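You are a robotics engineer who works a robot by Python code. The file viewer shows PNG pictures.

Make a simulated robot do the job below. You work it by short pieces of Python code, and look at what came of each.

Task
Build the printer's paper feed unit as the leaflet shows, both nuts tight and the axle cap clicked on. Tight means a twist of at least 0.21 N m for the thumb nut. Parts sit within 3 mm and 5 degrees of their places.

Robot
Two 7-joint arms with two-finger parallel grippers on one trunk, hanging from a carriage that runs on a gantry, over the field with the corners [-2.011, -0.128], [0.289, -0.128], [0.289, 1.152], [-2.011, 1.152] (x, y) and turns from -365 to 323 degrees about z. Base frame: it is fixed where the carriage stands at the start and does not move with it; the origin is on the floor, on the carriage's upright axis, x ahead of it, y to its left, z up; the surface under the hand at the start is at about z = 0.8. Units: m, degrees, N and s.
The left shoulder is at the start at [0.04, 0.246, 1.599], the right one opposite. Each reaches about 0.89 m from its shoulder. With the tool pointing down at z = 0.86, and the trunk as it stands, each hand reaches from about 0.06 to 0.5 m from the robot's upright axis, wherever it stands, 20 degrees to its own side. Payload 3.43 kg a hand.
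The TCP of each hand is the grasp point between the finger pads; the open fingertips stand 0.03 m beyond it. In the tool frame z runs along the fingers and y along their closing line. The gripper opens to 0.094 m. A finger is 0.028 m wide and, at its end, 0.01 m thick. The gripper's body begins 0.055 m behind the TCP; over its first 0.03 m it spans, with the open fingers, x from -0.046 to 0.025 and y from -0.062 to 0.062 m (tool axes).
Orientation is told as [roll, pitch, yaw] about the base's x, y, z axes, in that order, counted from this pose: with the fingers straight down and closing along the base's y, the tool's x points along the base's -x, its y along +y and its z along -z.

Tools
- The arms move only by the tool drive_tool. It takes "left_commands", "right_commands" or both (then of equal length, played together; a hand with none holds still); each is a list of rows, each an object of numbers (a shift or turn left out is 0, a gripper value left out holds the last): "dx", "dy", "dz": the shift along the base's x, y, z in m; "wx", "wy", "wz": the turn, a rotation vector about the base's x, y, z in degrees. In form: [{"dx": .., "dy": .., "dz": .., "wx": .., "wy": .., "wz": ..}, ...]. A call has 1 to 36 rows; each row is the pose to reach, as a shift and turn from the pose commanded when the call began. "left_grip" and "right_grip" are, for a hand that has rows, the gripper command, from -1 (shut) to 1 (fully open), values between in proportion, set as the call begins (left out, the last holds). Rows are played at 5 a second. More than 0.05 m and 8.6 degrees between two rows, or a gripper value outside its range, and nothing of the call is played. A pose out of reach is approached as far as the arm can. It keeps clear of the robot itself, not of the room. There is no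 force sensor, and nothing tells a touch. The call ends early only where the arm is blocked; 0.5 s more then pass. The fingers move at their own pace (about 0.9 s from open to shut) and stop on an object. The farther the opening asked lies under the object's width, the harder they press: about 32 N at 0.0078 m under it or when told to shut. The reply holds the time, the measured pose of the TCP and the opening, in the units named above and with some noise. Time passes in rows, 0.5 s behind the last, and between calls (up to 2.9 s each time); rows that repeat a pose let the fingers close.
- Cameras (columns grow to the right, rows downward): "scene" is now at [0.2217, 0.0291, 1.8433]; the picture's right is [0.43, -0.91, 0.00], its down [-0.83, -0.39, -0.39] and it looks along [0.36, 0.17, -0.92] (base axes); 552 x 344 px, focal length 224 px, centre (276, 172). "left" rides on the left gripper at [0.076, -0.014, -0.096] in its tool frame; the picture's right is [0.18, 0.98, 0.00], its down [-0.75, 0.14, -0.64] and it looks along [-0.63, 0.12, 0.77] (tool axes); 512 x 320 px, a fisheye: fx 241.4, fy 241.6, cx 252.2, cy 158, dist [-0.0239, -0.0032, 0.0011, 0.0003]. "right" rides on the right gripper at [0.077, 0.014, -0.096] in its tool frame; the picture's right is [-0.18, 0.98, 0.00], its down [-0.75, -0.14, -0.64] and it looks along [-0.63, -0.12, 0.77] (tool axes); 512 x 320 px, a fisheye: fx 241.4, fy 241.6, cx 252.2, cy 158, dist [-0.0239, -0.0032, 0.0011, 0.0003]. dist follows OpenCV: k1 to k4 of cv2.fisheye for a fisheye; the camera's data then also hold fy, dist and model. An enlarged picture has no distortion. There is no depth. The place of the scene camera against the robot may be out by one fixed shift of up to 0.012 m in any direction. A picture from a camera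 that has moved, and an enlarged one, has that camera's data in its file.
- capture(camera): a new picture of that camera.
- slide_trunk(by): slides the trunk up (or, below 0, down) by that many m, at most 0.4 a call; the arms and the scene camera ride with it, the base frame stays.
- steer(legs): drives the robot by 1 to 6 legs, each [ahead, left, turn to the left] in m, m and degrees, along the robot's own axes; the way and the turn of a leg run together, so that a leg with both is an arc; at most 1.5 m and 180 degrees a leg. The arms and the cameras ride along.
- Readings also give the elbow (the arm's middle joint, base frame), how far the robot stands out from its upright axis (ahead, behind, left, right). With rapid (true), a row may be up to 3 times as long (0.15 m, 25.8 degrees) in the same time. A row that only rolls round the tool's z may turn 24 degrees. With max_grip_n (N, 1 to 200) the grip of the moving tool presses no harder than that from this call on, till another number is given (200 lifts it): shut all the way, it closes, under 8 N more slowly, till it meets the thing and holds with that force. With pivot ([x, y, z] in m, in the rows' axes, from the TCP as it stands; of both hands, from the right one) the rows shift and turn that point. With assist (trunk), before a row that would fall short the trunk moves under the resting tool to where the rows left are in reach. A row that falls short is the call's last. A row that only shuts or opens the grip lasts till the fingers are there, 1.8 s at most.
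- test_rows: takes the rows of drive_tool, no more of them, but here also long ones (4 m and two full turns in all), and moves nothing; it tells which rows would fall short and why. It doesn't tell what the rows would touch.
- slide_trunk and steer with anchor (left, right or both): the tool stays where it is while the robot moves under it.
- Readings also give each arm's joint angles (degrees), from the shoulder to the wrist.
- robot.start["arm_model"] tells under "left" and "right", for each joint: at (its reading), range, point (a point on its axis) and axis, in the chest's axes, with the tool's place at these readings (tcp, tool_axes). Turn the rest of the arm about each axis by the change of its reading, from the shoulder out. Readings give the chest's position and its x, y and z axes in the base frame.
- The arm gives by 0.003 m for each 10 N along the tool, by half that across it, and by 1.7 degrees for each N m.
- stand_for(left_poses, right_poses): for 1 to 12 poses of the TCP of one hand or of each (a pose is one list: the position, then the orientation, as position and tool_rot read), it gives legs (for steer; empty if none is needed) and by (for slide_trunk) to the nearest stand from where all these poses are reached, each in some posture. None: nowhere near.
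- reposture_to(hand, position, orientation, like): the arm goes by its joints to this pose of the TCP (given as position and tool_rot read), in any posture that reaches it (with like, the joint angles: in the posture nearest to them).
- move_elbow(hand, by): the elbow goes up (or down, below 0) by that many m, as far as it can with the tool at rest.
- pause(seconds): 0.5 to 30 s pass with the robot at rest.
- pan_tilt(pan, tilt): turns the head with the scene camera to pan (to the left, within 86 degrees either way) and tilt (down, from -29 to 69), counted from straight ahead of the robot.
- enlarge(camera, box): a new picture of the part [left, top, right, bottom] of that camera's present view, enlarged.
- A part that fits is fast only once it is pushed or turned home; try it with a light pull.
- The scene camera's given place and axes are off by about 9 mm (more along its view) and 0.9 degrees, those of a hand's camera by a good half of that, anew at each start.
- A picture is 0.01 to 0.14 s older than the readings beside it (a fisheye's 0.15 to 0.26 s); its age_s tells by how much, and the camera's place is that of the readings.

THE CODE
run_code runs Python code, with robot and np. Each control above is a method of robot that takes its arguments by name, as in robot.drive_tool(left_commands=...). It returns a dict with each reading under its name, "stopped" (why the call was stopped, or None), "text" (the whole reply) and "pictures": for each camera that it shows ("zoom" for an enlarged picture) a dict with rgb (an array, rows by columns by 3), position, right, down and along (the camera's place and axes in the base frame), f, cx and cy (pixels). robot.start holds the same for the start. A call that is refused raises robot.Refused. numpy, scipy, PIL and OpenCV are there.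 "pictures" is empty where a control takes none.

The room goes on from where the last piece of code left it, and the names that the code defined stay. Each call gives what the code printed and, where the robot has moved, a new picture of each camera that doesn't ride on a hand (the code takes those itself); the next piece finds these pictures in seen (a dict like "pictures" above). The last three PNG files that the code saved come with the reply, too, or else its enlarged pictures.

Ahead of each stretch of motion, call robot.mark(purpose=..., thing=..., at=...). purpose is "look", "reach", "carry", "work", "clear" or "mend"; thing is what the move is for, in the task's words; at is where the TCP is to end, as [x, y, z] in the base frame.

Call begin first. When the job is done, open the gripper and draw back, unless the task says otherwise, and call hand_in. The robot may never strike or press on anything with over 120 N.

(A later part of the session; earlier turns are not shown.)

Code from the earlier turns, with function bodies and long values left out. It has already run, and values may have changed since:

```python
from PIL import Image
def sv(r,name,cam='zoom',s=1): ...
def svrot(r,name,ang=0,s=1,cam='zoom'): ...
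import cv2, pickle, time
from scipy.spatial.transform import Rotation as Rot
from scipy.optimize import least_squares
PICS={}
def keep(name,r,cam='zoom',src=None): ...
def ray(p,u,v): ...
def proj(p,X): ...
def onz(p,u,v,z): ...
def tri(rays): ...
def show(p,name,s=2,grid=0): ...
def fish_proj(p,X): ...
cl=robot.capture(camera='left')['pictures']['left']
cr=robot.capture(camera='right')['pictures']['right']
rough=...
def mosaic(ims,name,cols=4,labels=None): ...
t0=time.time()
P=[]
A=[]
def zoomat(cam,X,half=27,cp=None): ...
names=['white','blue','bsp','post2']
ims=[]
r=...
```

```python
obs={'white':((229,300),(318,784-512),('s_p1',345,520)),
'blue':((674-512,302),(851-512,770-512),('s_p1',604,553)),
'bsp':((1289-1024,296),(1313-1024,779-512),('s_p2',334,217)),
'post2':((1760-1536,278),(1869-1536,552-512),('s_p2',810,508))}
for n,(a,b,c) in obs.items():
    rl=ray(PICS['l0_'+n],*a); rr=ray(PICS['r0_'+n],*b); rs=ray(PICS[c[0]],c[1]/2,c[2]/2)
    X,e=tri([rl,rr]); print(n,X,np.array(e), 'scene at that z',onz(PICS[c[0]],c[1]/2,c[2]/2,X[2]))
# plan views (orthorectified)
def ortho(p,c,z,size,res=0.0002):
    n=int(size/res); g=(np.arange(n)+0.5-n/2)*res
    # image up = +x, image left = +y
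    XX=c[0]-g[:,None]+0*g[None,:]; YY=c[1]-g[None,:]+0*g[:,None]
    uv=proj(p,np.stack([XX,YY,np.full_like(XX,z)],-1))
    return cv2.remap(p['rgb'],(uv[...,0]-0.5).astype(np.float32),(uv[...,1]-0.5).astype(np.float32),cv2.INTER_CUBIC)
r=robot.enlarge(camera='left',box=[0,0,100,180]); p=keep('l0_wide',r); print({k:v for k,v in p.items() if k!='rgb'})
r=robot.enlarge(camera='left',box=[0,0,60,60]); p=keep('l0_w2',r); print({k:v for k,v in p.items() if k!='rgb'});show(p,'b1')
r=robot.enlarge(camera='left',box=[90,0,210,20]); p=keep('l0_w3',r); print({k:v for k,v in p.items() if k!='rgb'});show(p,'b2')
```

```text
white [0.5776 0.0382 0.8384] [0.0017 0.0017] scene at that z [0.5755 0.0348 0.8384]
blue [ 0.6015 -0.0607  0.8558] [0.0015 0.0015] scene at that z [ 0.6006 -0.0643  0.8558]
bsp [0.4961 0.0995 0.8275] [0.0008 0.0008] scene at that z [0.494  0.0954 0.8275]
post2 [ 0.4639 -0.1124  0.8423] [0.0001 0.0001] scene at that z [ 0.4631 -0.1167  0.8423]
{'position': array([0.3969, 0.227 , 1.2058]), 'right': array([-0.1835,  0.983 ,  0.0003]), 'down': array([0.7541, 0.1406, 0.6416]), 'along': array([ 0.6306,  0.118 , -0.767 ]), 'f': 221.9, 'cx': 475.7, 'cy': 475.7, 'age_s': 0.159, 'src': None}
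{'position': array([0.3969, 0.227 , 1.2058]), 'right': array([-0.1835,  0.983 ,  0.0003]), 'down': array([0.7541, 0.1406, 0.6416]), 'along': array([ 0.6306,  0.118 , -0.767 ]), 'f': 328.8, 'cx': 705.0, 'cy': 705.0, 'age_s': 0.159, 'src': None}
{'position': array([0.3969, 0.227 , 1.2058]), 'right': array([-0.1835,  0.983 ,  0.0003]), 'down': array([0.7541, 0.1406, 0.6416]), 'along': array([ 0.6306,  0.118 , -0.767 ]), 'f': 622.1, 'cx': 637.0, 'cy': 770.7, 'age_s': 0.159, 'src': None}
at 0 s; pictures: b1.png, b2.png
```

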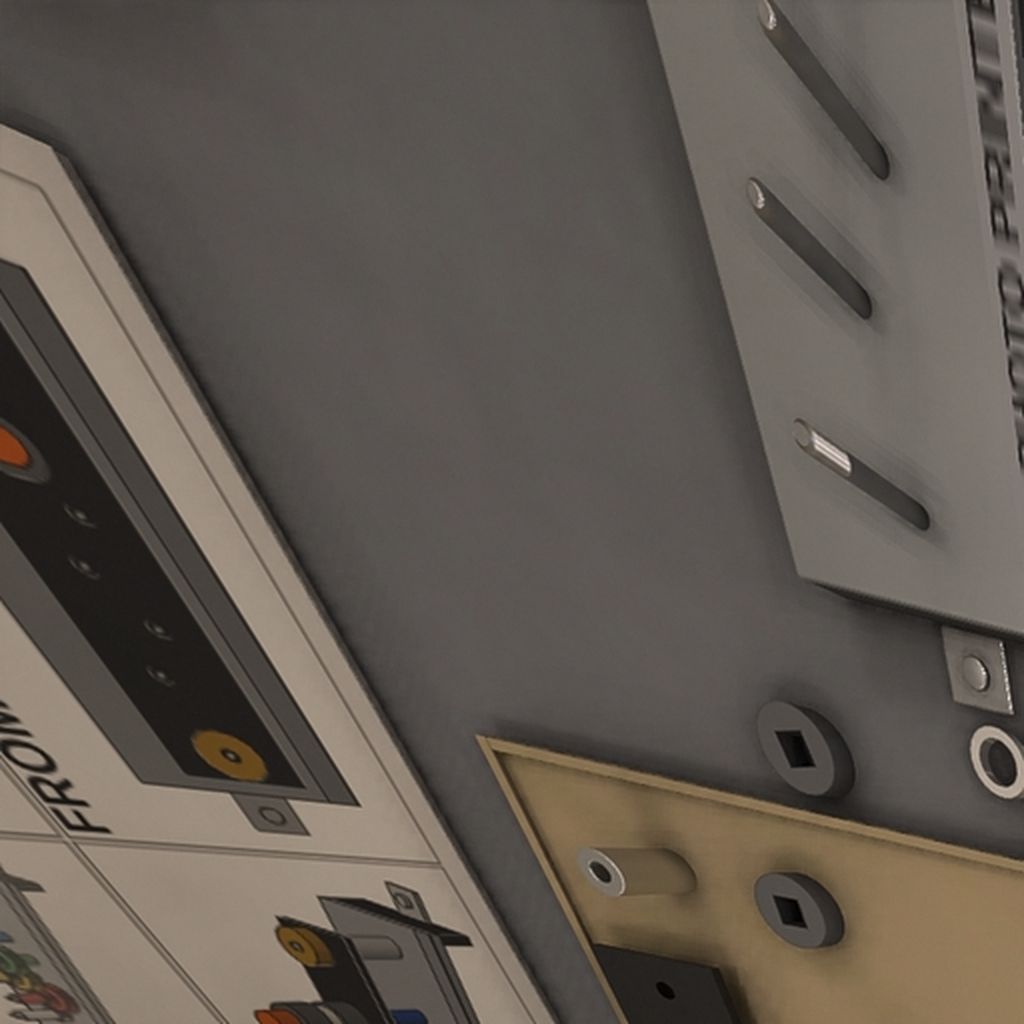

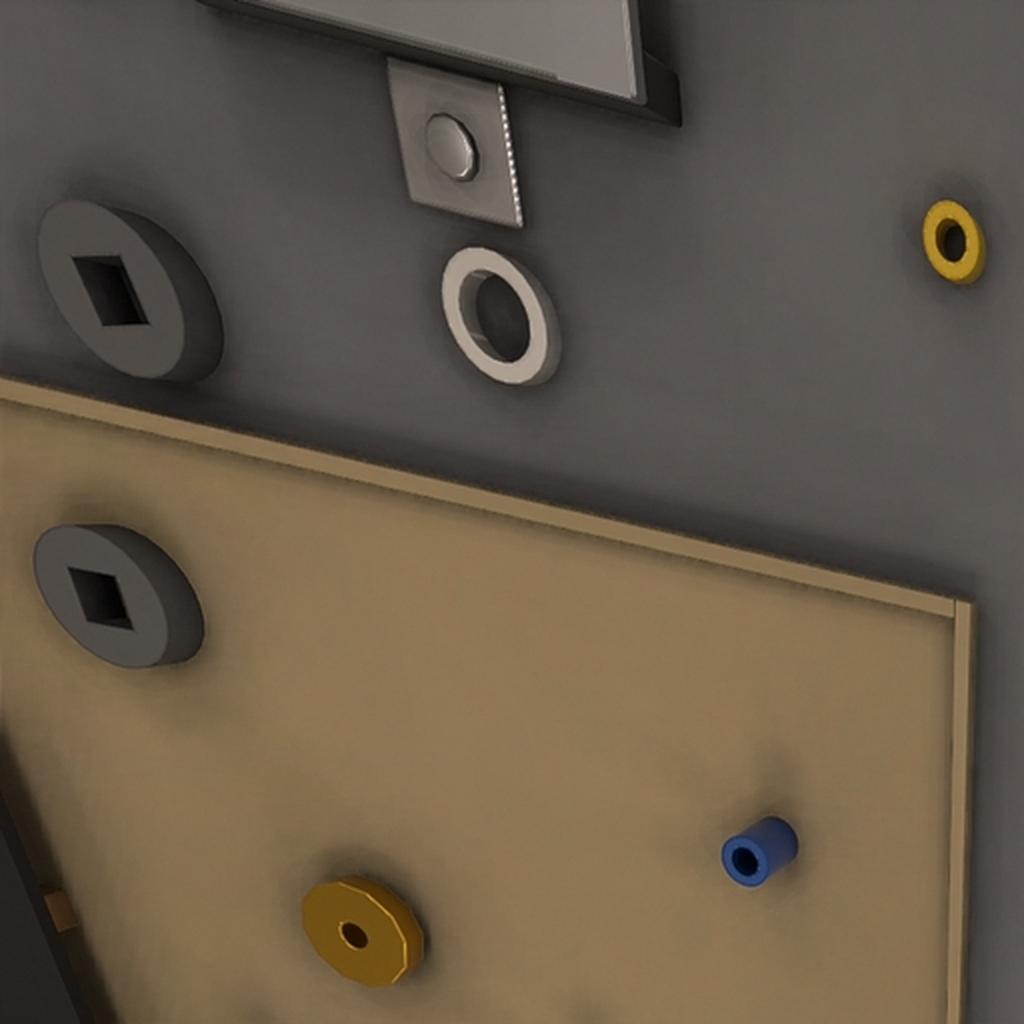

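```python
AM=robot.start['arm_model']
def fk(side,q):
    m=AM[side]; R=np.eye(3); t=np.zeros(3); pts=[]
    for i in range(7):
        a=np.array(m['axis'][i]); a/=np.linalg.norm(a); p=np.array(m['point'][i])
        pts.append(R@p+t)
        Ri=Rot.from_rotvec(a*np.radians(q[i]-m['at'][i])).as_matrix()
        t=R@(p-Ri@p)+t; R=R@Ri
    return R@np.array(m['tcp'])+t, R@np.array(m['tool_axes']).T, pts
R0=np.diag([-1.,1,-1])
def Rtool(rpy): return Rot.from_euler('xyz',rpy,degrees=True).as_matrix()@R0
def ik(side,pos,R,q0=None,w=0.002):
    m=AM[side]; rg=np.array(m['range']); q0=np.array(m['at']) if q0 is None else np.array(q0)
    mid=rg.mean(1); hw=(rg[:,1]-rg[:,0])/2
    def f(q):
        p,Rq,_=fk(side,q)
        return np.r_[(p-pos)*10,Rot.from_matrix(Rq@R.T).as_rotvec()*2,w*((q-mid)/hw)**3*5]
    s=least_squares(f,np.clip(q0,rg[:,0]+1,rg[:,1]-1),bounds=(rg[:,0],rg[:,1]))
    return s.x,np.linalg.norm(s.fun[:6])
def tochest(X,Rw,stand):
    x,y,h,z=stand; Rh=Rot.from_euler('z',h,degrees=True).as_matrix()
    return Rh.T@(np.array(X)-[x,y,z]),Rh.T@Rw
T=dict(cap=[0.745,-0.15,0.835],yel=[0.76,-0.08,0.85],red=[0.755,0.113,0.85],bsp=[0.496,0.098,0.84],bspH=[0.496,0.098,0.95],ysp=[0.365,0.14,0.83],pA=[0.34,0.035,0.87],pB=[0.135,0.035,0.87],pBH=[0.135,0.035,0.96])
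for stand in ([0.27,0.38,-90,1.40],[0.27,0.42,-105,1.38]):
    print(stand)
    for n,X in T.items():
        p,R=tochest(X,Rtool([0,0,0]),stand); q,e=ik('left',p,R); print(' ',n,q.round(0),round(e,4),'elbow z',round(fk('left',q)[2][3][2]+stand[3],3))
print(robot.stand_for(left_poses=[X+[0,0,0] for X in T.values()]))
```

```text
[0.27, 0.38, -90, 1.4]
  cap [ 33.   7.  27.  45.  35. -75.  29.] 0.0 elbow z 1.134
  yel [ 18.   7.  26.  68.  35. -86.  28.] 0.0 elbow z 1.09
  red [ -8.  -4.  36. 100.  42. -92.  12.] 0.0 elbow z 1.06
  bsp [-23.   4. -13. 111.  37. -87.  66.] 0.0 elbow z 1.076
  bspH [ -20.   18.  -20.  129.   34. -106.   82.] 0.0001 elbow z 1.085
  ysp [-17.  13. -43. 108.  40. -86.  95.] 0.0 elbow z 1.073
  pA [ -2.   6. -40. 100.  35. -96.  95.] 0.0 elbow z 1.06
  pB [ 11. -15. -55.  73.  28. -91. 118.] 0.0001 elbow z 1.087
  pBH [  17.  -12.  -61.   85.   34. -106.  118.] 0.0001 elbow z 1.092
[0.27, 0.42, -105, 1.38]
  cap [ 27.  15.  40.  53.  43. -80.  21.] 0.0 elbow z 1.103
  yel [ 12.  12.  41.  74.  36. -91.  27.] 0.0 elbow z 1.064
  red [ -9.  -5.  53. 103.  43. -96.   9.] 0.0 elbow z 1.041
  bsp [-27.  -1.   0. 116.  45. -90.  59.] 0.0 elbow z 1.063
  bspH [ -29.   15.   -4.  135.   38. -108.   79.] 0.0001 elbow z 1.077
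  ysp [-23.  13. -31. 115.  43. -88.  95.] 0.0 elbow z 1.063
  pA [ -7.  10. -27. 108.  36. -99.  97.] 0.0 elbow z 1.043
  pB [ 12.  -7. -46.  82.  39. -96. 112.] 0.0 elbow z 1.058
  pBH [  18.   -3.  -50.   94.   34. -111.  121.] 0.0001 elbow z 1.065
{'stopped': None, 'text': 'legs: [[0.289, -0.1245, 0.0], [0.0, 0.0, -15.0]]\nby: -0.2', 'legs': [[0.289, -0.1245, 0.0], [0.0, 0.0, -15.0]], 'by': -0.2, 'pictures': {}}
at 0 s; pictures: scene
```

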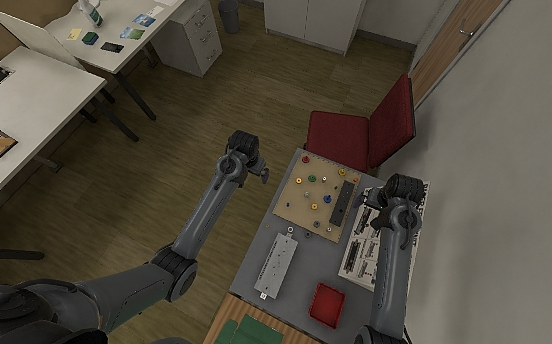

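```python
def fish_ray(p,u,v):
    x=(u-p['cx'])/p['f'];y=(v-p['cy'])/p['fy'];td=np.hypot(x,y);th=td;k=p['dist']
    for i in range(20): th=td/(1+k[0]*th**2+k[1]*th**4+k[2]*th**6+k[3]*th**8)
    d=p['along']*np.cos(th)+np.sin(th)*(p['right']*x+p['down']*y)/td
    return np.array(p['position']),d
ps=robot.enlarge(camera='scene',box=[330,175,440,295])['pictures']['zoom']
print('T',tri([ray(ps,361,200),fish_ray(cr,135/2,207/2)]))
print('bottom corners',onz(ps,141,288,0.8))
o,d=fish_ray(cr,514/2,274/2); print(o+d*(0.8-o[2])/d[2])
# store start pictures for later calibration
for cam,cp in(('left',cl),('right',cr)):
    for i,b in enumerate([[60,0,180,110],[150,0,270,110],[280,0,420,130],[60,90,180,200]]):
        keep(f'{cam[0]}0_t{i}',robot.enlarge(camera=cam,box=b))
keep('s0_all',robot.enlarge(camera='scene',box=[230,130,450,344]));
```

```text
T (array([ 0.4895, -0.3723,  1.033 ]), [0.0031932042751667226, 0.0031932377829149996])
bottom corners [ 0.3074 -0.2203  0.8   ]
[ 0.7301 -0.2131  0.8   ]
at 0 s; pictures: 047_zoom.png, 048_zoom.png, 049_zoom.png
```

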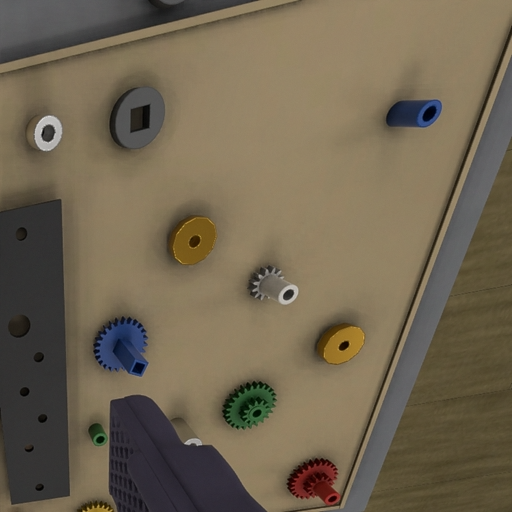

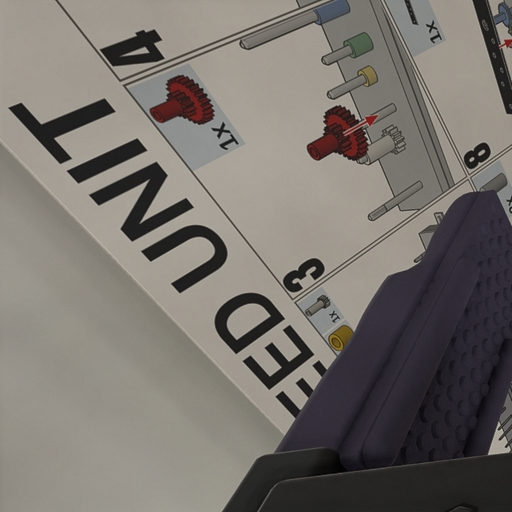

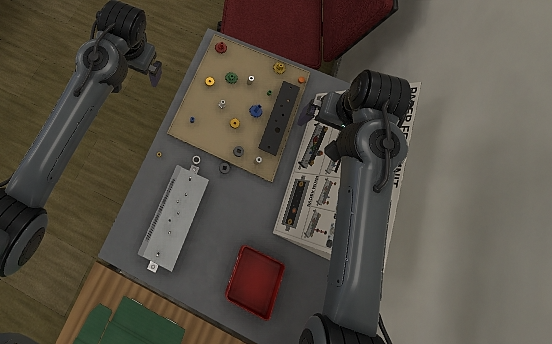

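```python
robot.mark(purpose='reach',thing="paper feed unit's parts",at=[0.51,-0.095,1.109])
r=robot.steer(legs=[[-0.086,0.5105,-90]])
print(r['text']); last=r
```

```text
time: 4.3
left_position: [0.514, -0.0932, 1.1095]
left_tool_rot: [0.0, 0.0, -90.2]
left_gripper_width: 0.0941
left_joint angles: [7.1, 0.4, -1.6, 93.1, 3.1, -100.2, -1.6]
left_elbow: [0.5221, 0.2671, 1.2669]
right_position: [0.0875, -0.1393, 1.1169]
right_tool_rot: [0.0, -0.1, -90.2]
right_gripper_width: 0.0939
right_joint angles: [15.9, -2.0, -7.1, 82.9, -0.1, -99.0, 7.5]
right_elbow: [0.0422, 0.2182, 1.2816]
trunk travel left (down, up): [-0.752, 0.029]
robot x, y, heading: [0.2725, 0.3821, -90.2]
stands out: [0.567, 0.094, 0.304, 0.306]
chest position: [0.2724, 0.3804, 1.5997]
chest axes: [[-0.003, -1.0, 0.0], [1.0, -0.003, -0.0001], [0.0001, 0.0, 1.0]]
head pan, tilt: [25.2, 66.8]
cut short: leg 1
at 4 s; pictures: scene
```

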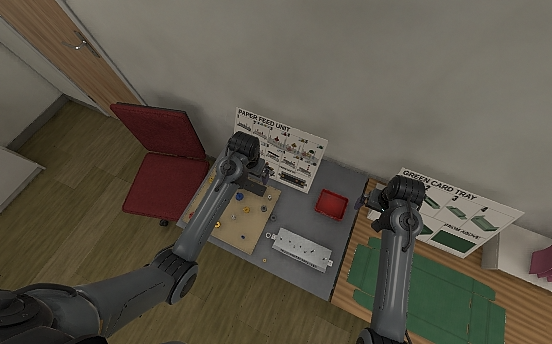

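```python
p=keep('s1_leaf',robot.enlarge(camera='scene',box=[230,100,335,195])); show(p,'c1')
p=keep('s1_leaf2',robot.enlarge(camera='scene',box=[232,110,282,145])); show(p,'c2')
cl=robot.capture(camera='left')['pictures']['left']; cr=robot.capture(camera='right')['pictures']['right']
Image.fromarray(np.hstack([cl['rgb'],cr['rgb']])).save('c3.png')
```

```text
at 4 s; pictures: c1.png, c2.png, c3.png
```

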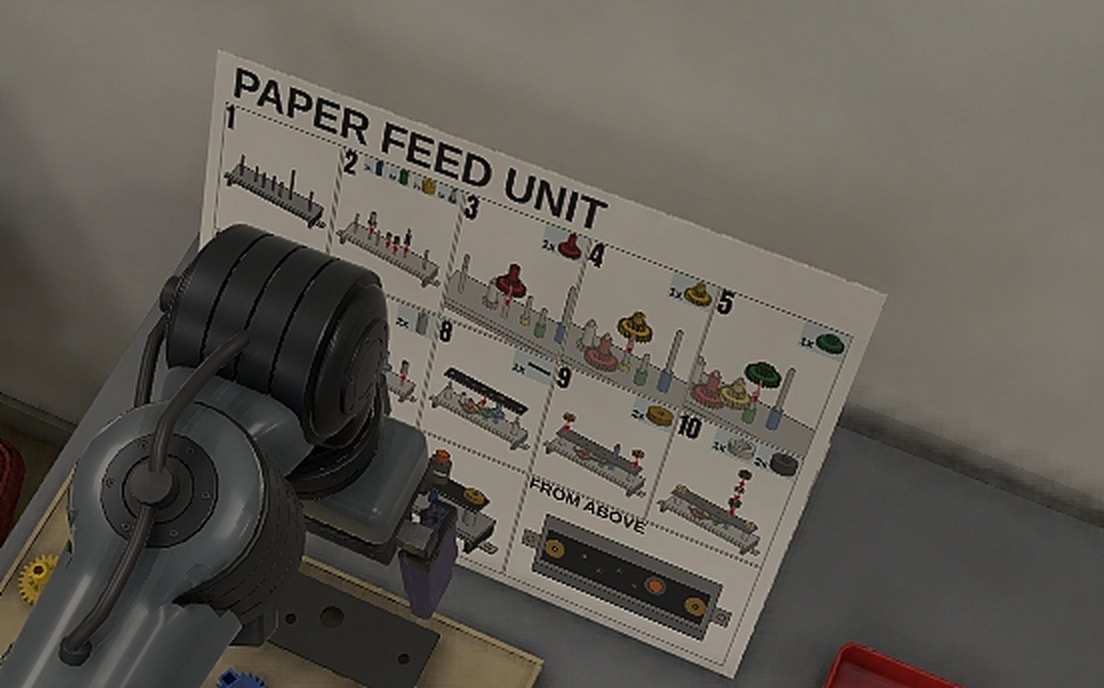

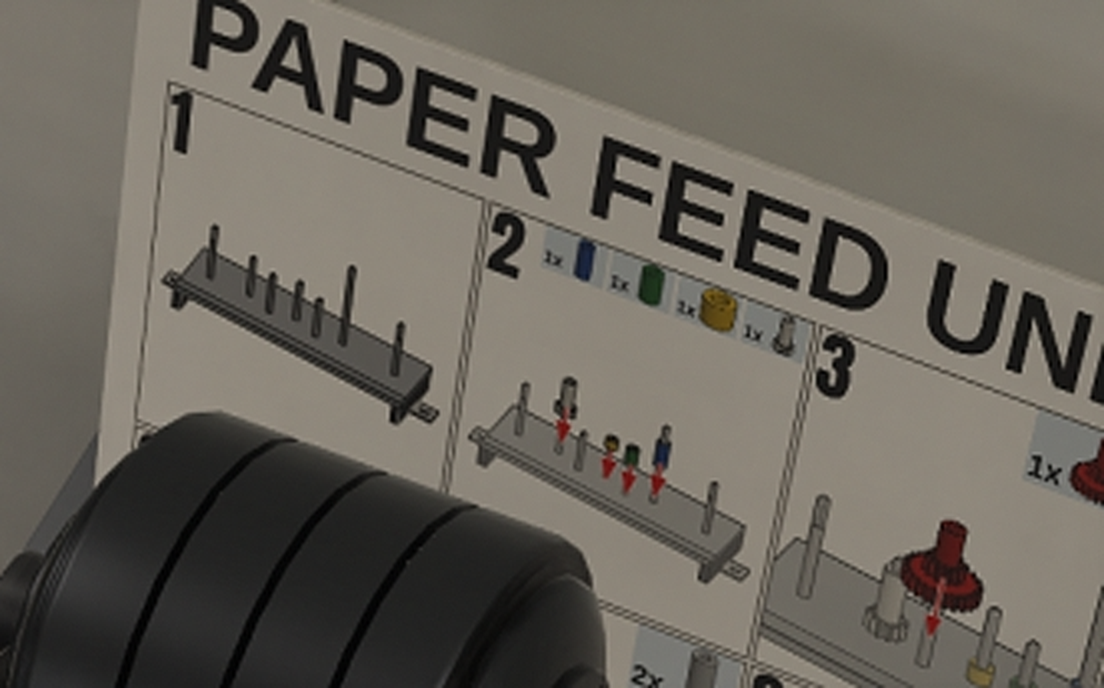

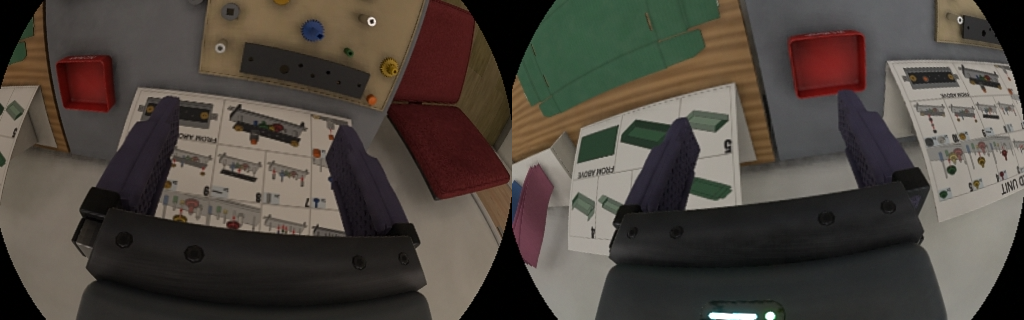

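```python
p=keep('l1_a',robot.enlarge(camera='left',box=[222,85,312,160])); 
Image.fromarray(p['rgb'][::-1,::-1]).resize((1024,1024),Image.LANCZOS).save('d1.png')
p=keep('l1_b',robot.enlarge(camera='left',box=[160,145,230,200])); 
Image.fromarray(p['rgb'][::-1,::-1]).resize((1024,1024),Image.LANCZOS).save('d2.png')
p=keep('l1_c',robot.enlarge(camera='left',box=[200,0,400,110])); 
Image.fromarray(p['rgb'][::-1,::-1]).resize((1024,1024),Image.LANCZOS).save('d3.png')
```

```text
at 4 s; pictures: d1.png, d2.png, d3.png
```

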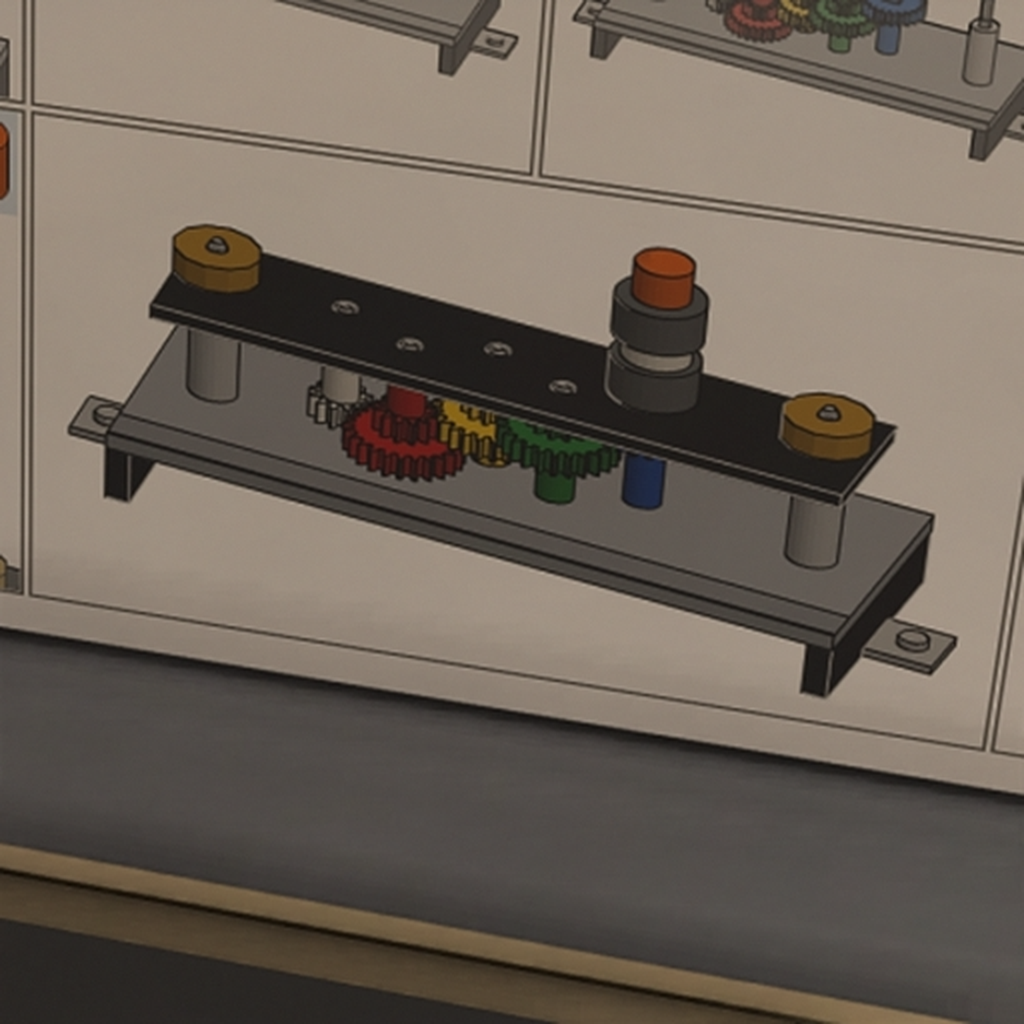

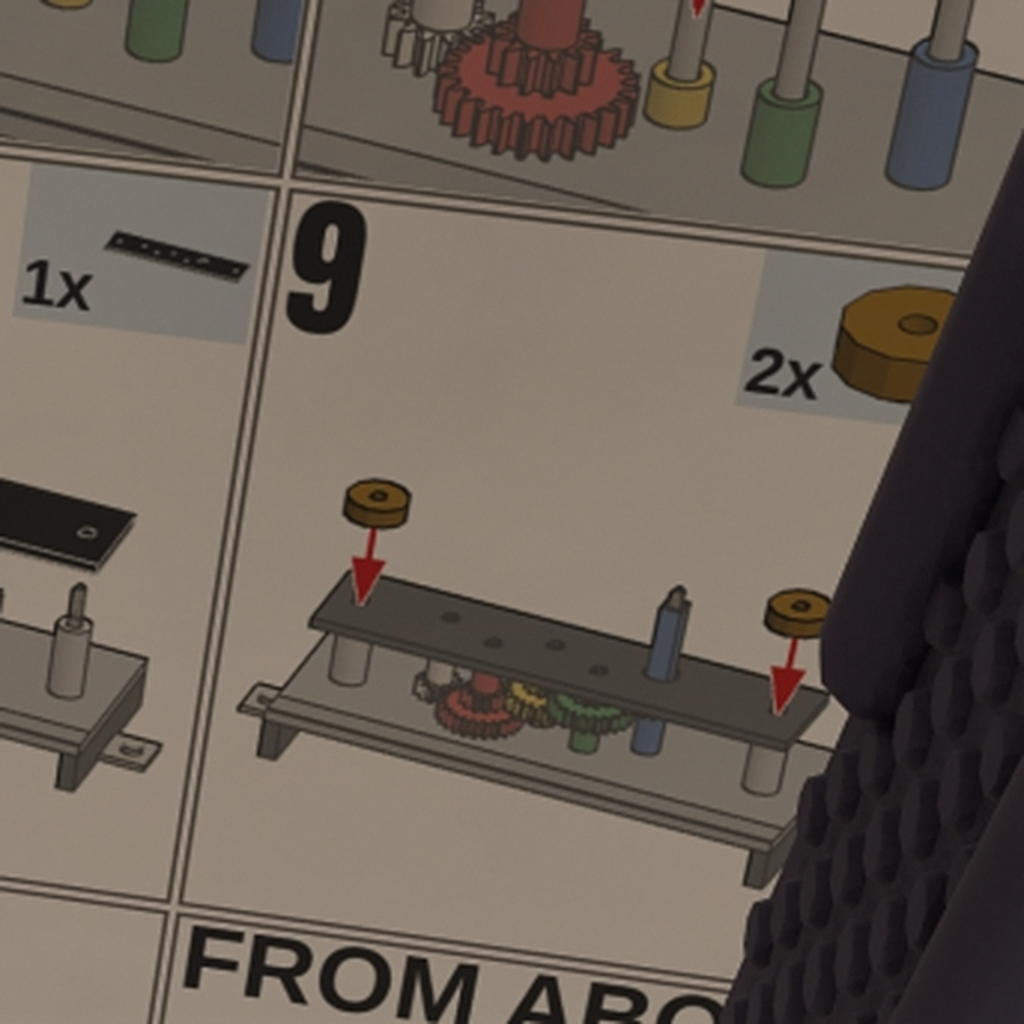

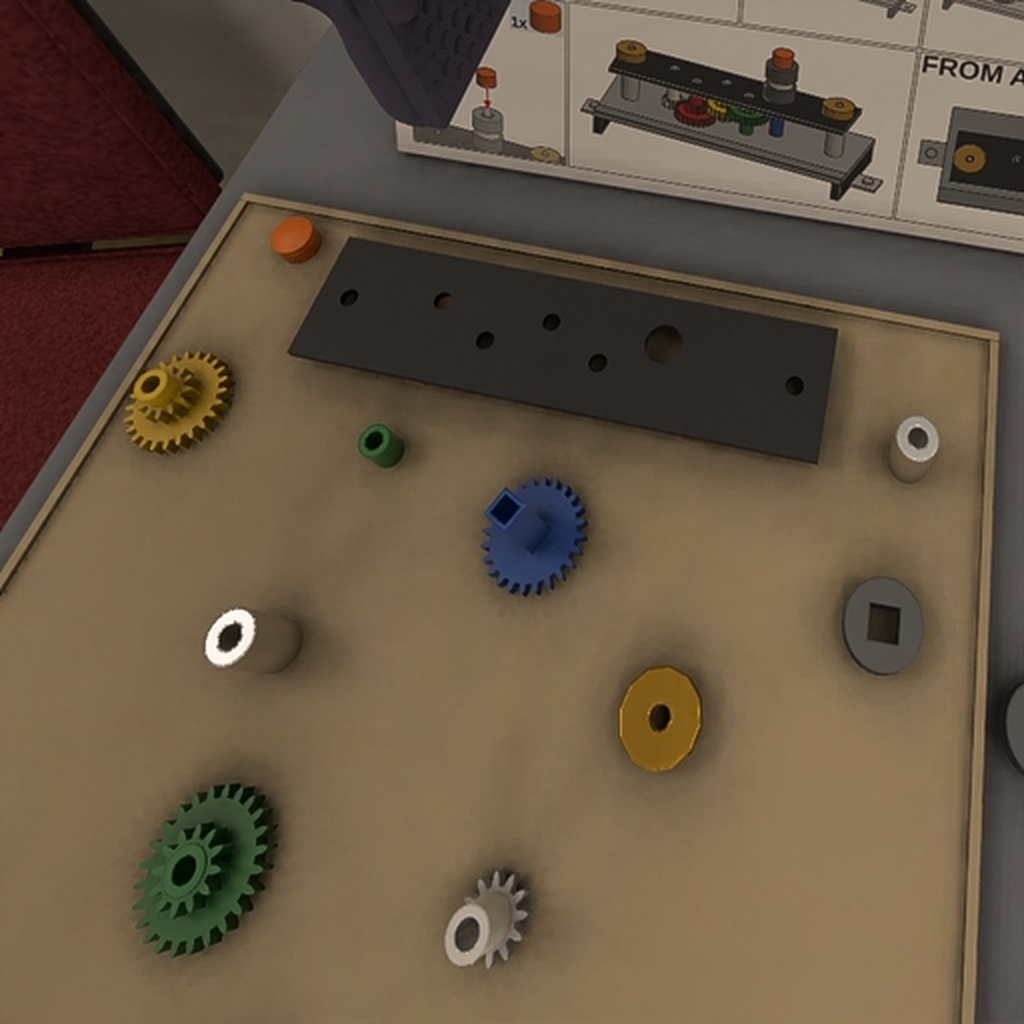

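```python
ST={}   # stations: name -> readings + pictures
def station(name,r):
    ST[name]=dict(read={k:v for k,v in r.items() if k not in('pictures','text')},cams={},pics={})
    return ST[name]
def camat(st,cam):
    S=ST[st]
    if cam not in S['cams']: S['cams'][cam]=robot.capture(camera=cam)['pictures'][cam]
    return S['cams'][cam]
def zpic(st,cam,key,X=None,half=16,box=None):
    cp=camat(st,cam)
    if box is None:
        if cam=='scene':
            u,v=proj(cp,X); hw=half*552/344
            u=np.clip(u,hw,552-hw);v=np.clip(v,half,344-half)
            box=[int(round(u-hw)),int(round(v-half)),int(round(u+hw)),int(round(v+half))]
        else:
            u,v=fish_proj(cp,X); u=np.clip(u,half,512-half); v=np.clip(v,half,320-half)
            box=[int(round(u-half)),int(round(v-half)),int(round(u+half)),int(round(v+half))]
    p=dict(robot.enlarge(camera=cam,box=box)['pictures']['zoom']); p['cam']=cam; p['st']=st
    ST[st]['pics'][(cam,key)]=p; return p
station('S0',robot.start)
for k,p in PICS.items():
    if k.startswith('l0_'): p['cam']='left';p['st']='S0';ST['S0']['pics'][('left',k[3:])]=p
    if k.startswith('r0_'): p['cam']='right';p['st']='S0';ST['S0']['pics'][('right',k[3:])]=p
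    if k.startswith('s_') or k.startswith('s0_'): p['cam']='scene';p['st']='S0';ST['S0']['pics'][('scene',k)]=p
station('S1',last)
top=dict(red=[0.752,0.112,0.838],nut1=[0.629,0.099,0.812],green=[0.669,0.043,0.822],post1=[0.680,-0.011,0.842],yel=[0.763,-0.079,0.83],cap=[0.753,-0.152,0.815],gsp=[0.672,-0.078,0.82],blue=[0.6015,-0.0607,0.856],white=[0.5776,0.038,0.838],bsp=[0.496,0.0995,0.828],nut2=[0.539,-0.017,0.812],rol1=[0.468,-0.056,0.815],rol2=[0.408,-0.038,0.812],post2=[0.464,-0.1124,0.842],ring=[0.396,0.042,0.805],ysp=[0.364,0.143,0.808])
ims=[];lab=[]
for n in ['cap','yel','gsp','blue','post1','post2','rol1','nut2','green','white']:
    ims.append(zpic('S1','left',n,np.array(top[n])-[0,0,0.005],16)['rgb']);lab.append(n)
ims.append(zpic('S1','left','fL',box=[140,85,190,135])['rgb']);lab.append('fL')
ims.append(zpic('S1','left','fR',box=[318,118,368,168])['rgb']);lab.append('fR')
mosaic(ims,'e1',4,lab)
zpic('S1','left','pl1',box=[235,35,305,100]);zpic('S1','left','pl2',box=[300,45,375,105]);zpic('S1','left','wide',box=[200,0,400,110])
zpic('S1','right','wide',box=[380,0,500,120]);zpic('S1','right','post2',top['post2'],16)
zpic('S1','scene','base',[0.24,0.03,0.83],24);zpic('S1','scene','tray',[0.47,0.03,0.81],30);
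```

```text
at 4 s; pictures: none, as the robot has not moved
```

View /workdir/runs/start0/e1.png

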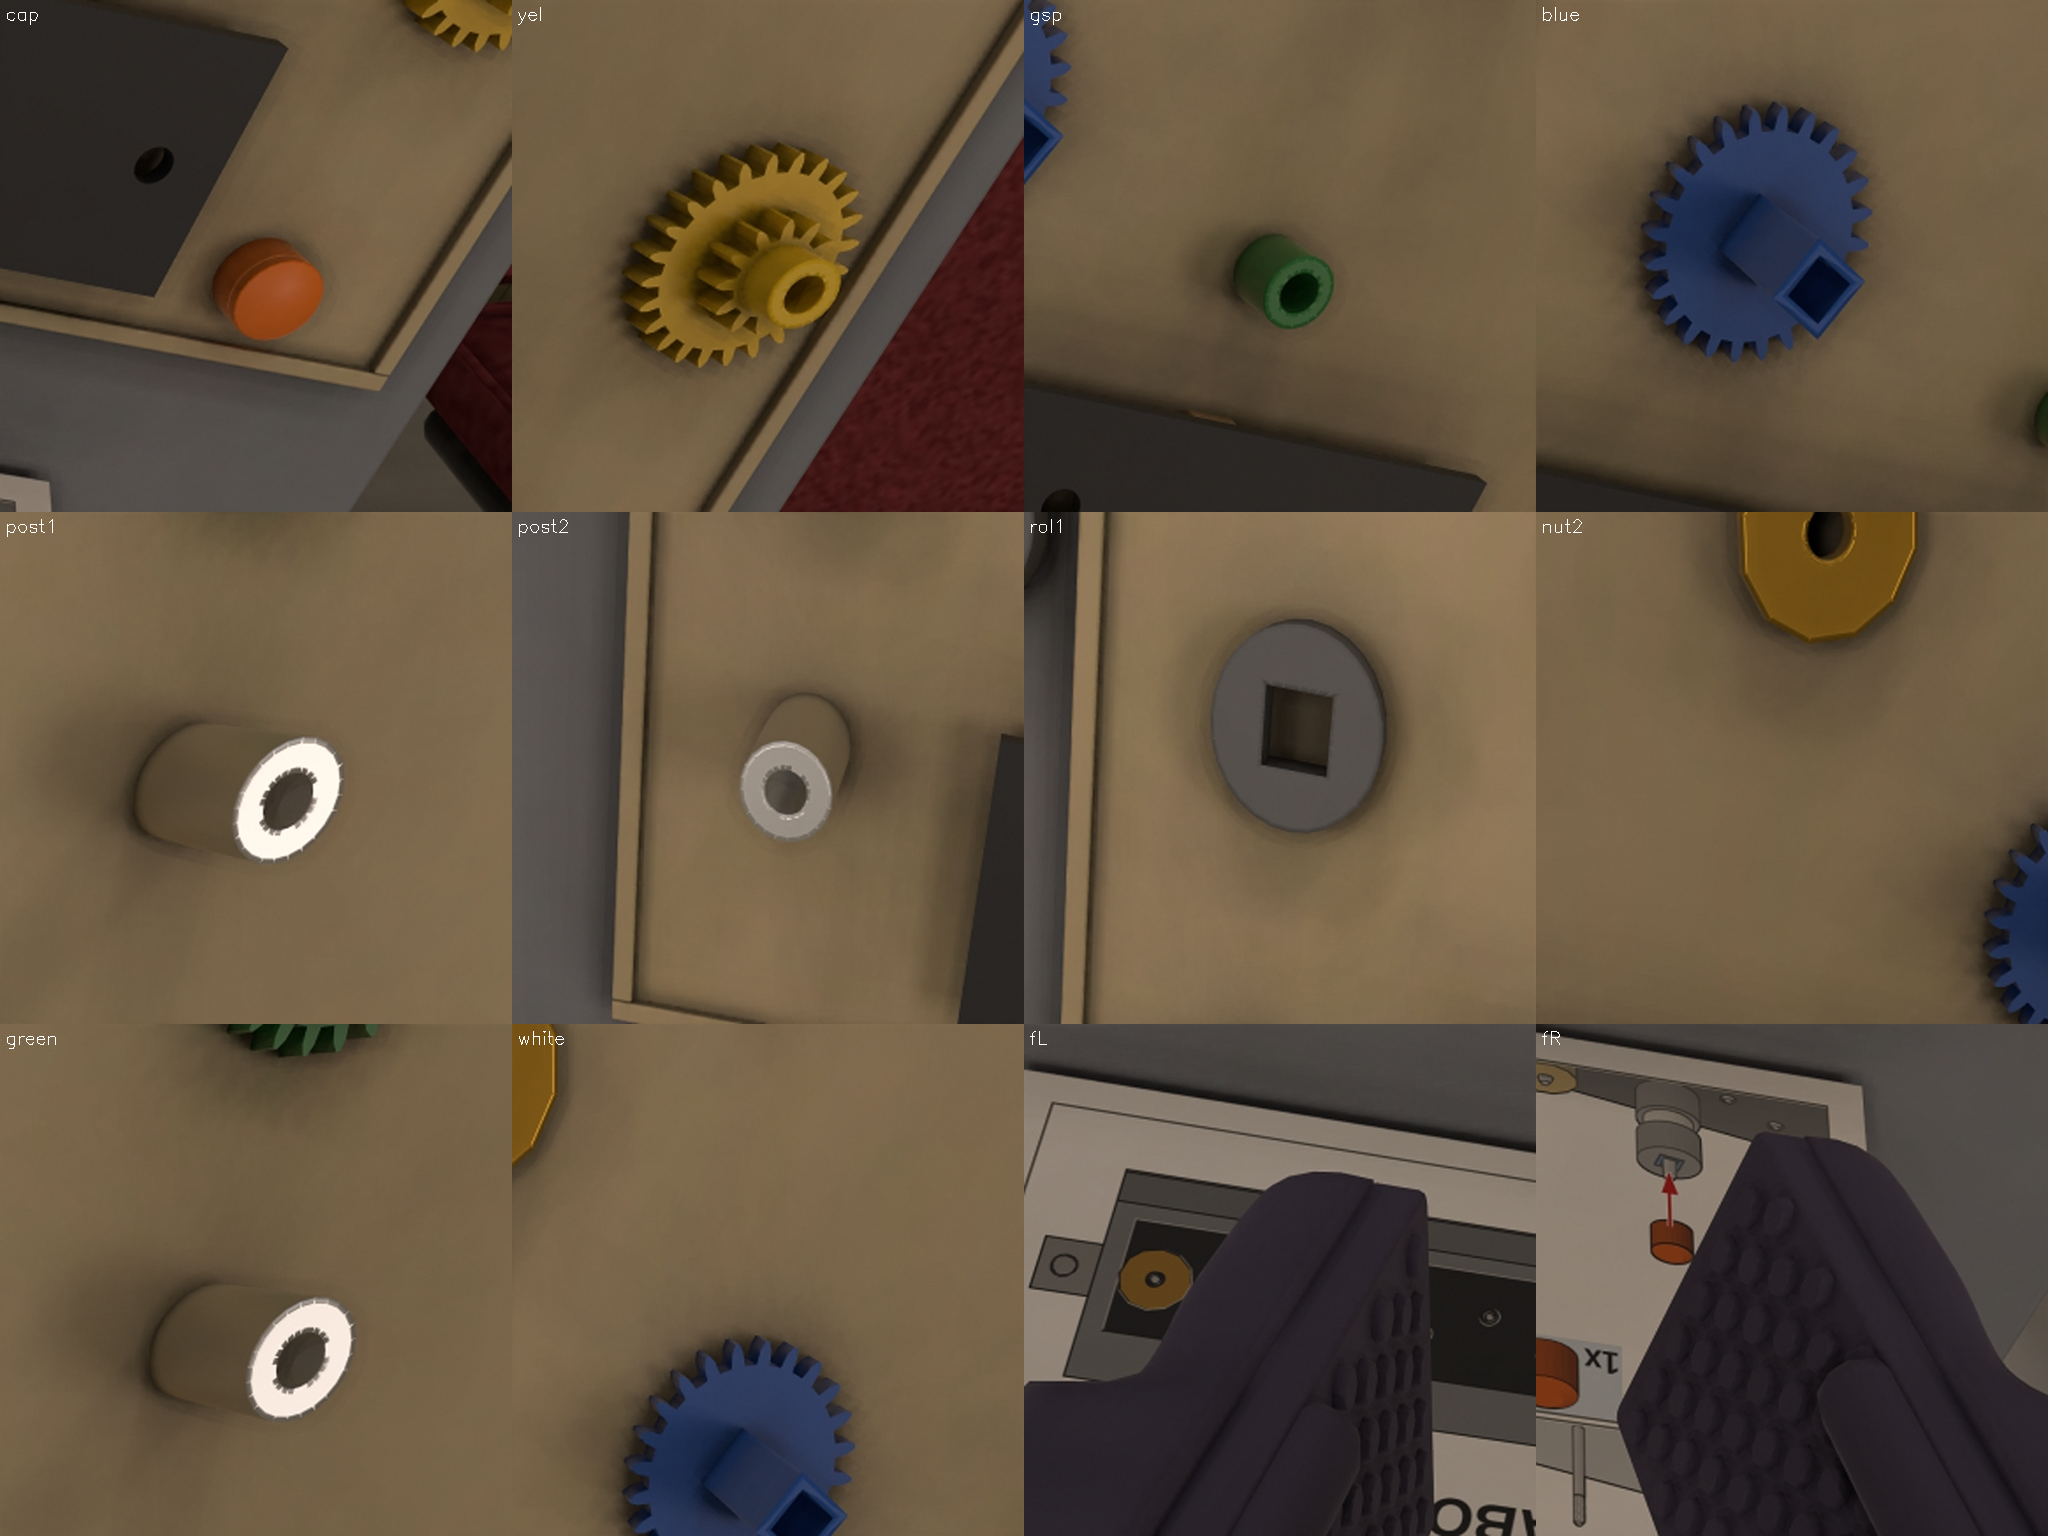

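```python
CMD={s:[np.array(last[s+'_position']),Rtool(last[s+'_tool_rot'])] for s in('left','right')}
LOG=[]
def rpy(R): return Rot.from_matrix(R@R0.T).as_euler('xyz',degrees=True)
def blend(pts,rad):
    pts=[np.array(p,float) for p in pts]; out=[pts[0]]
    for i in range(1,len(pts)-1):
        a,b,c=pts[i-1],pts[i],pts[i+1]; r=rad[i-1] if hasattr(rad,'__len__') else rad
        la,lc=np.linalg.norm(b-a),np.linalg.norm(c-b)
        ra=min(r,la*(1 if i==1 else 0.5)); rc=min(r,lc*(1 if i==len(pts)-2 else 0.5))
        p0=b+(a-b)/max(la,1e-9)*ra; p2=b+(c-b)/max(lc,1e-9)*rc
        for t in np.linspace(0,1,15): out.append((1-t)**2*p0+2*t*(1-t)*b+t*t*p2)
    out.append(pts[-1]); return np.array(out)
def plan(side,via,R=None,vmax=0.04,acc=0.012,rad=0.04,n=None,turn=(0.,1.),wmax=7.5,start=None,v0=0.004,v1=0.003):
    p0,Ra=CMD[side] if start is None else start
    R=Ra if R is None else R
    P=blend([p0]+list(via),rad); s=np.r_[0,np.cumsum(np.linalg.norm(np.diff(P,axis=0),axis=1))]; L=max(s[-1],1e-6)
    rv=Rot.from_matrix(R@Ra.T).as_rotvec(); ang=np.degrees(np.linalg.norm(rv))
    g=np.linspace(0,L,600); v=np.minimum(vmax,np.minimum(np.sqrt(v0**2+2*acc*g),np.sqrt(v1**2+2*acc*(L-g))))
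    t=np.r_[0,np.cumsum(np.diff(g)/(0.5*(v[1:]+v[:-1])))]
    N=max(1,int(np.ceil(t[-1]))) if n is None else n
    while True:
        ss=np.interp(np.arange(1,N+1)/N*t[-1],t,g)
        u=np.clip((np.arange(1,N+1)/N-turn[0])/(turn[1]-turn[0]),0,1); u=0.5*u+0.5*(3*u*u-2*u**3)
        if np.max(np.diff(np.r_[0,u]))*ang<=wmax or n is not None: break
        N+=1
    return [(np.array([np.interp(x,s,P[:,k]) for k in range(3)]),Rot.from_rotvec(rv*w).as_matrix()@Ra) for x,w in zip(ss,u)]
def torows(side,path):
    p0,Ra=CMD[side]; rows=[]; prev=np.zeros(3)
    for p,R in path:
        d=p-p0; w=np.degrees(Rot.from_matrix(R@Ra.T).as_rotvec())
        rows.append(dict(dx=float(d[0]),dy=float(d[1]),dz=float(d[2]),wx=float(w[0]),wy=float(w[1]),wz=float(w[2])))
    return rows
def gv(w): return float(np.clip(w/0.094*2-1,-1,1))
def drive(left=None,right=None,test=False,name=None,**kw):
    global last
    a={}
    if left is not None: a['left_commands']=torows('left',left)
    if right is not None: a['right_commands']=torows('right',right)
    if test:
        r=robot.test_rows(**a); print(len(left or right),'rows:',r['text']); return r
    r=robot.drive_tool(**a,**kw); last=r
    for s,pa in(('left',left),('right',right)):
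        if pa is not None: CMD[s]=[pa[-1][0].copy(),pa[-1][1].copy()]
    e=np.array(r['left_position'])-CMD['left'][0]; er=np.degrees(Rot.from_matrix(Rtool(r['left_tool_rot'])@CMD['left'][1].T).as_rotvec())
    LOG.append(dict(name=name,cmd=[CMD['left'][0].copy(),CMD['left'][1].copy()],read={k:v for k,v in r.items() if k not in('pictures','text')}))
    print(f"[{name}] t={r['time']} stop={r['stopped']} L={np.array(r['left_position'])} rot={r['left_tool_rot']} w={r['left_gripper_width']} err_mm={(e*1000).round(1)} err_deg={er.round(2)} q={r['left_joint angles']}")
    extra=[l for l in r['text'].split('\n') if l.split(':')[0] not in robot.start]
    if extra: print('   ',extra)
    if name: 
        station(name,r); ST[name]['cmd']={s:[CMD[s][0].copy(),CMD[s][1].copy()] for s in CMD}
    return r
pl=plan('left',[[0.496,0.0995,1.13]],Rtool([0,0,0]),n=16)
pr=plan('right',[[0.16,0.24,1.18]],Rot.from_euler('x',-55,degrees=True).as_matrix()@Rtool([0,0,-90]),n=16)
drive(pl,pr,test=True)
print(max(np.linalg.norm(a[0]-b[0]) for a,b in zip(pr[1:],pr[:-1])))
```

```text
16 rows: every row is in reach
0.03139563670247358
at 4 s; pictures: scene
```

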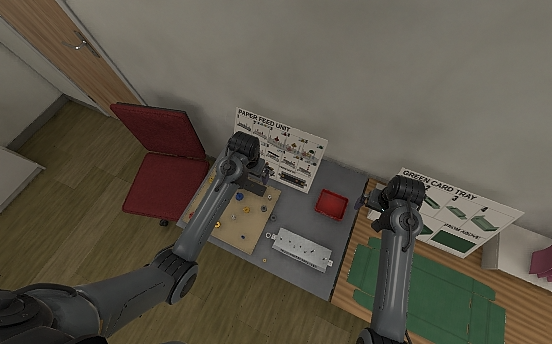

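```python
robot.mark(purpose='reach',thing='blue spacer',at=[0.496,0.0995,0.84])
r=drive(pl,pr,name='S2',left_grip=gv(0.034)); print(r['text'])
ims=[];lab=[]
for n in ['bsp','white','nut2','blue','gsp','post1','post2','rol1','green','nut1','red','yel']:
    ims.append(zpic('S2','left',n,np.array(top[n])-[0,0,0.005],16)['rgb']);lab.append(n)
mosaic(ims,'e2',4,lab)
zpic('S2','left','wide',box=[60,0,260,160]);zpic('S2','left','wide2',box=[180,0,330,120]);zpic('S2','left','fing',box=[200,90,310,170])
zpic('S2','scene','base',[0.24,0.03,0.83],24)
zpic('S2','right','base',[0.24,0.03,0.83],50)
Image.fromarray(np.hstack([camat('S2','left')['rgb'],camat('S2','right')['rgb']])).save('c3.png')
```

```text
[S2] t=9.0 stop=None L=[0.4948 0.0991 1.1304] rot=[-0.1, 0.0, 0.0] w=0.0337 err_mm=[-1.2 -0.4  0.4] err_deg=[-0.1 -0.   0. ] q=[-20.4, 17.8, -21.5, 126.0, 37.8, -102.9, 79.6]
    ["left joints allow a turn about the tool's z of: [90.0, -100.0]", "right joints allow a turn about the tool's z of: [180.0, -160.0]"]
time: 9.0
left_position: [0.4948, 0.0991, 1.1304]
left_tool_rot: [-0.1, 0.0, 0.0]
left_gripper_width: 0.0337
left_joint angles: [-20.4, 17.8, -21.5, 126.0, 37.8, -102.9, 79.6]
left_elbow: [0.6119, 0.426, 1.2819]
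right_position: [0.1613, 0.241, 1.1808]
right_tool_rot: [-0.3, -54.9, -89.9]
right_gripper_width: 0.0939
right_joint angles: [-46.0, 27.1, -65.9, 129.6, 69.2, -4.4, -9.8]
right_elbow: [-0.102, 0.5617, 1.3701]
left joints allow a turn about the tool's z of: [90.0, -100.0]
right joints allow a turn about the tool's z of: [180.0, -160.0]
trunk travel left (down, up): [-0.752, 0.029]
robot x, y, heading: [0.2727, 0.3821, -90.2]
stands out: [0.33, 0.258, 0.41, 0.449]
chest position: [0.2727, 0.3804, 1.5998]
chest axes: [[-0.0032, -1.0, 0.0001], [1.0, -0.0032, 0.0], [0.0, 0.0001, 1.0]]
head pan, tilt: [25.2, 66.8]
at 9 s; pictures: scene, c3.png
```

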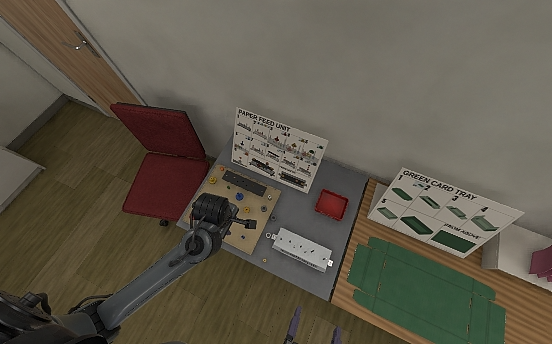

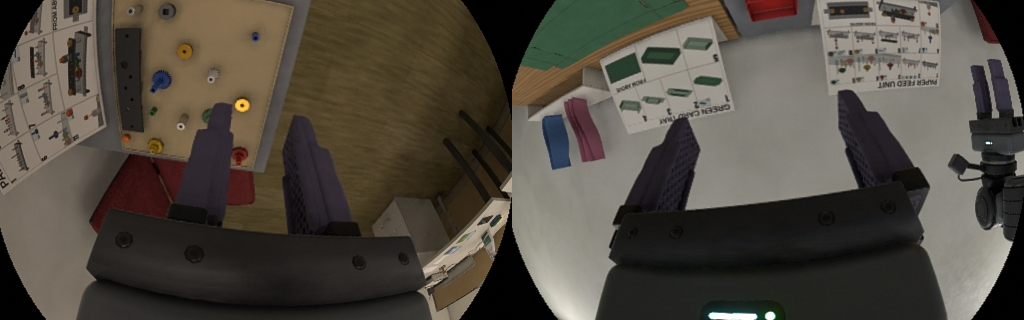

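```python
r=robot.slide_trunk(by=-0.2); last=r; print(r['text'])
for s in CMD: CMD[s][0]=CMD[s][0]+[0,0,-0.2]
station('S3',r); ST['S3']['cmd']={s:[CMD[s][0].copy(),CMD[s][1].copy()] for s in CMD}
ims=[];lab=[]
for n in ['bsp','white','nut2','blue','gsp','post1','post2','rol1']:
    ims.append(zpic('S3','left',n,np.array(top[n])-[0,0,0.005],20)['rgb']);lab.append(n)
mosaic(ims,'e3',4,lab)
zpic('S3','left','fing',box=[200,90,310,170]);zpic('S3','left','wide',box=[40,0,260,200])
show(zpic('S3','scene','base',[0.24,0.03,0.83],28),'c1')
p=zpic('S3','right','base',[0.24,0.03,0.85],75)
Image.fromarray(p['rgb'][::-1,::-1]).resize((1024,1024),Image.LANCZOS).save('c2.png')
Image.fromarray(np.hstack([camat('S3','left')['rgb'],camat('S3','right')['rgb']])).save('c3.png')
```

```text
time: 12.0
left_position: [0.4948, 0.0984, 0.9299]
left_tool_rot: [-0.1, 0.0, -0.1]
left_gripper_width: 0.0337
left_joint angles: [-20.5, 17.6, -21.4, 125.8, 38.0, -102.6, 79.1]
left_elbow: [0.6121, 0.4264, 1.0847]
right_position: [0.1615, 0.2405, 0.981]
right_tool_rot: [-0.4, -54.8, -89.9]
right_gripper_width: 0.0939
right_joint angles: [-45.8, 27.1, -66.1, 129.5, 69.3, -4.4, -9.7]
right_elbow: [-0.1001, 0.5601, 1.17]
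trunk travel left (down, up): [-0.552, 0.229]
robot x, y, heading: [0.2727, 0.3821, -90.2]
stands out: [0.33, 0.258, 0.409, 0.449]
chest position: [0.2722, 0.3812, 1.4016]
chest axes: [[-0.0032, -1.0, 0.0], [1.0, -0.0032, -0.0001], [0.0001, 0.0, 1.0]]
head pan, tilt: [25.2, 66.8]
at 12 s; pictures: scene, c1.png, c2.png, c3.png
```

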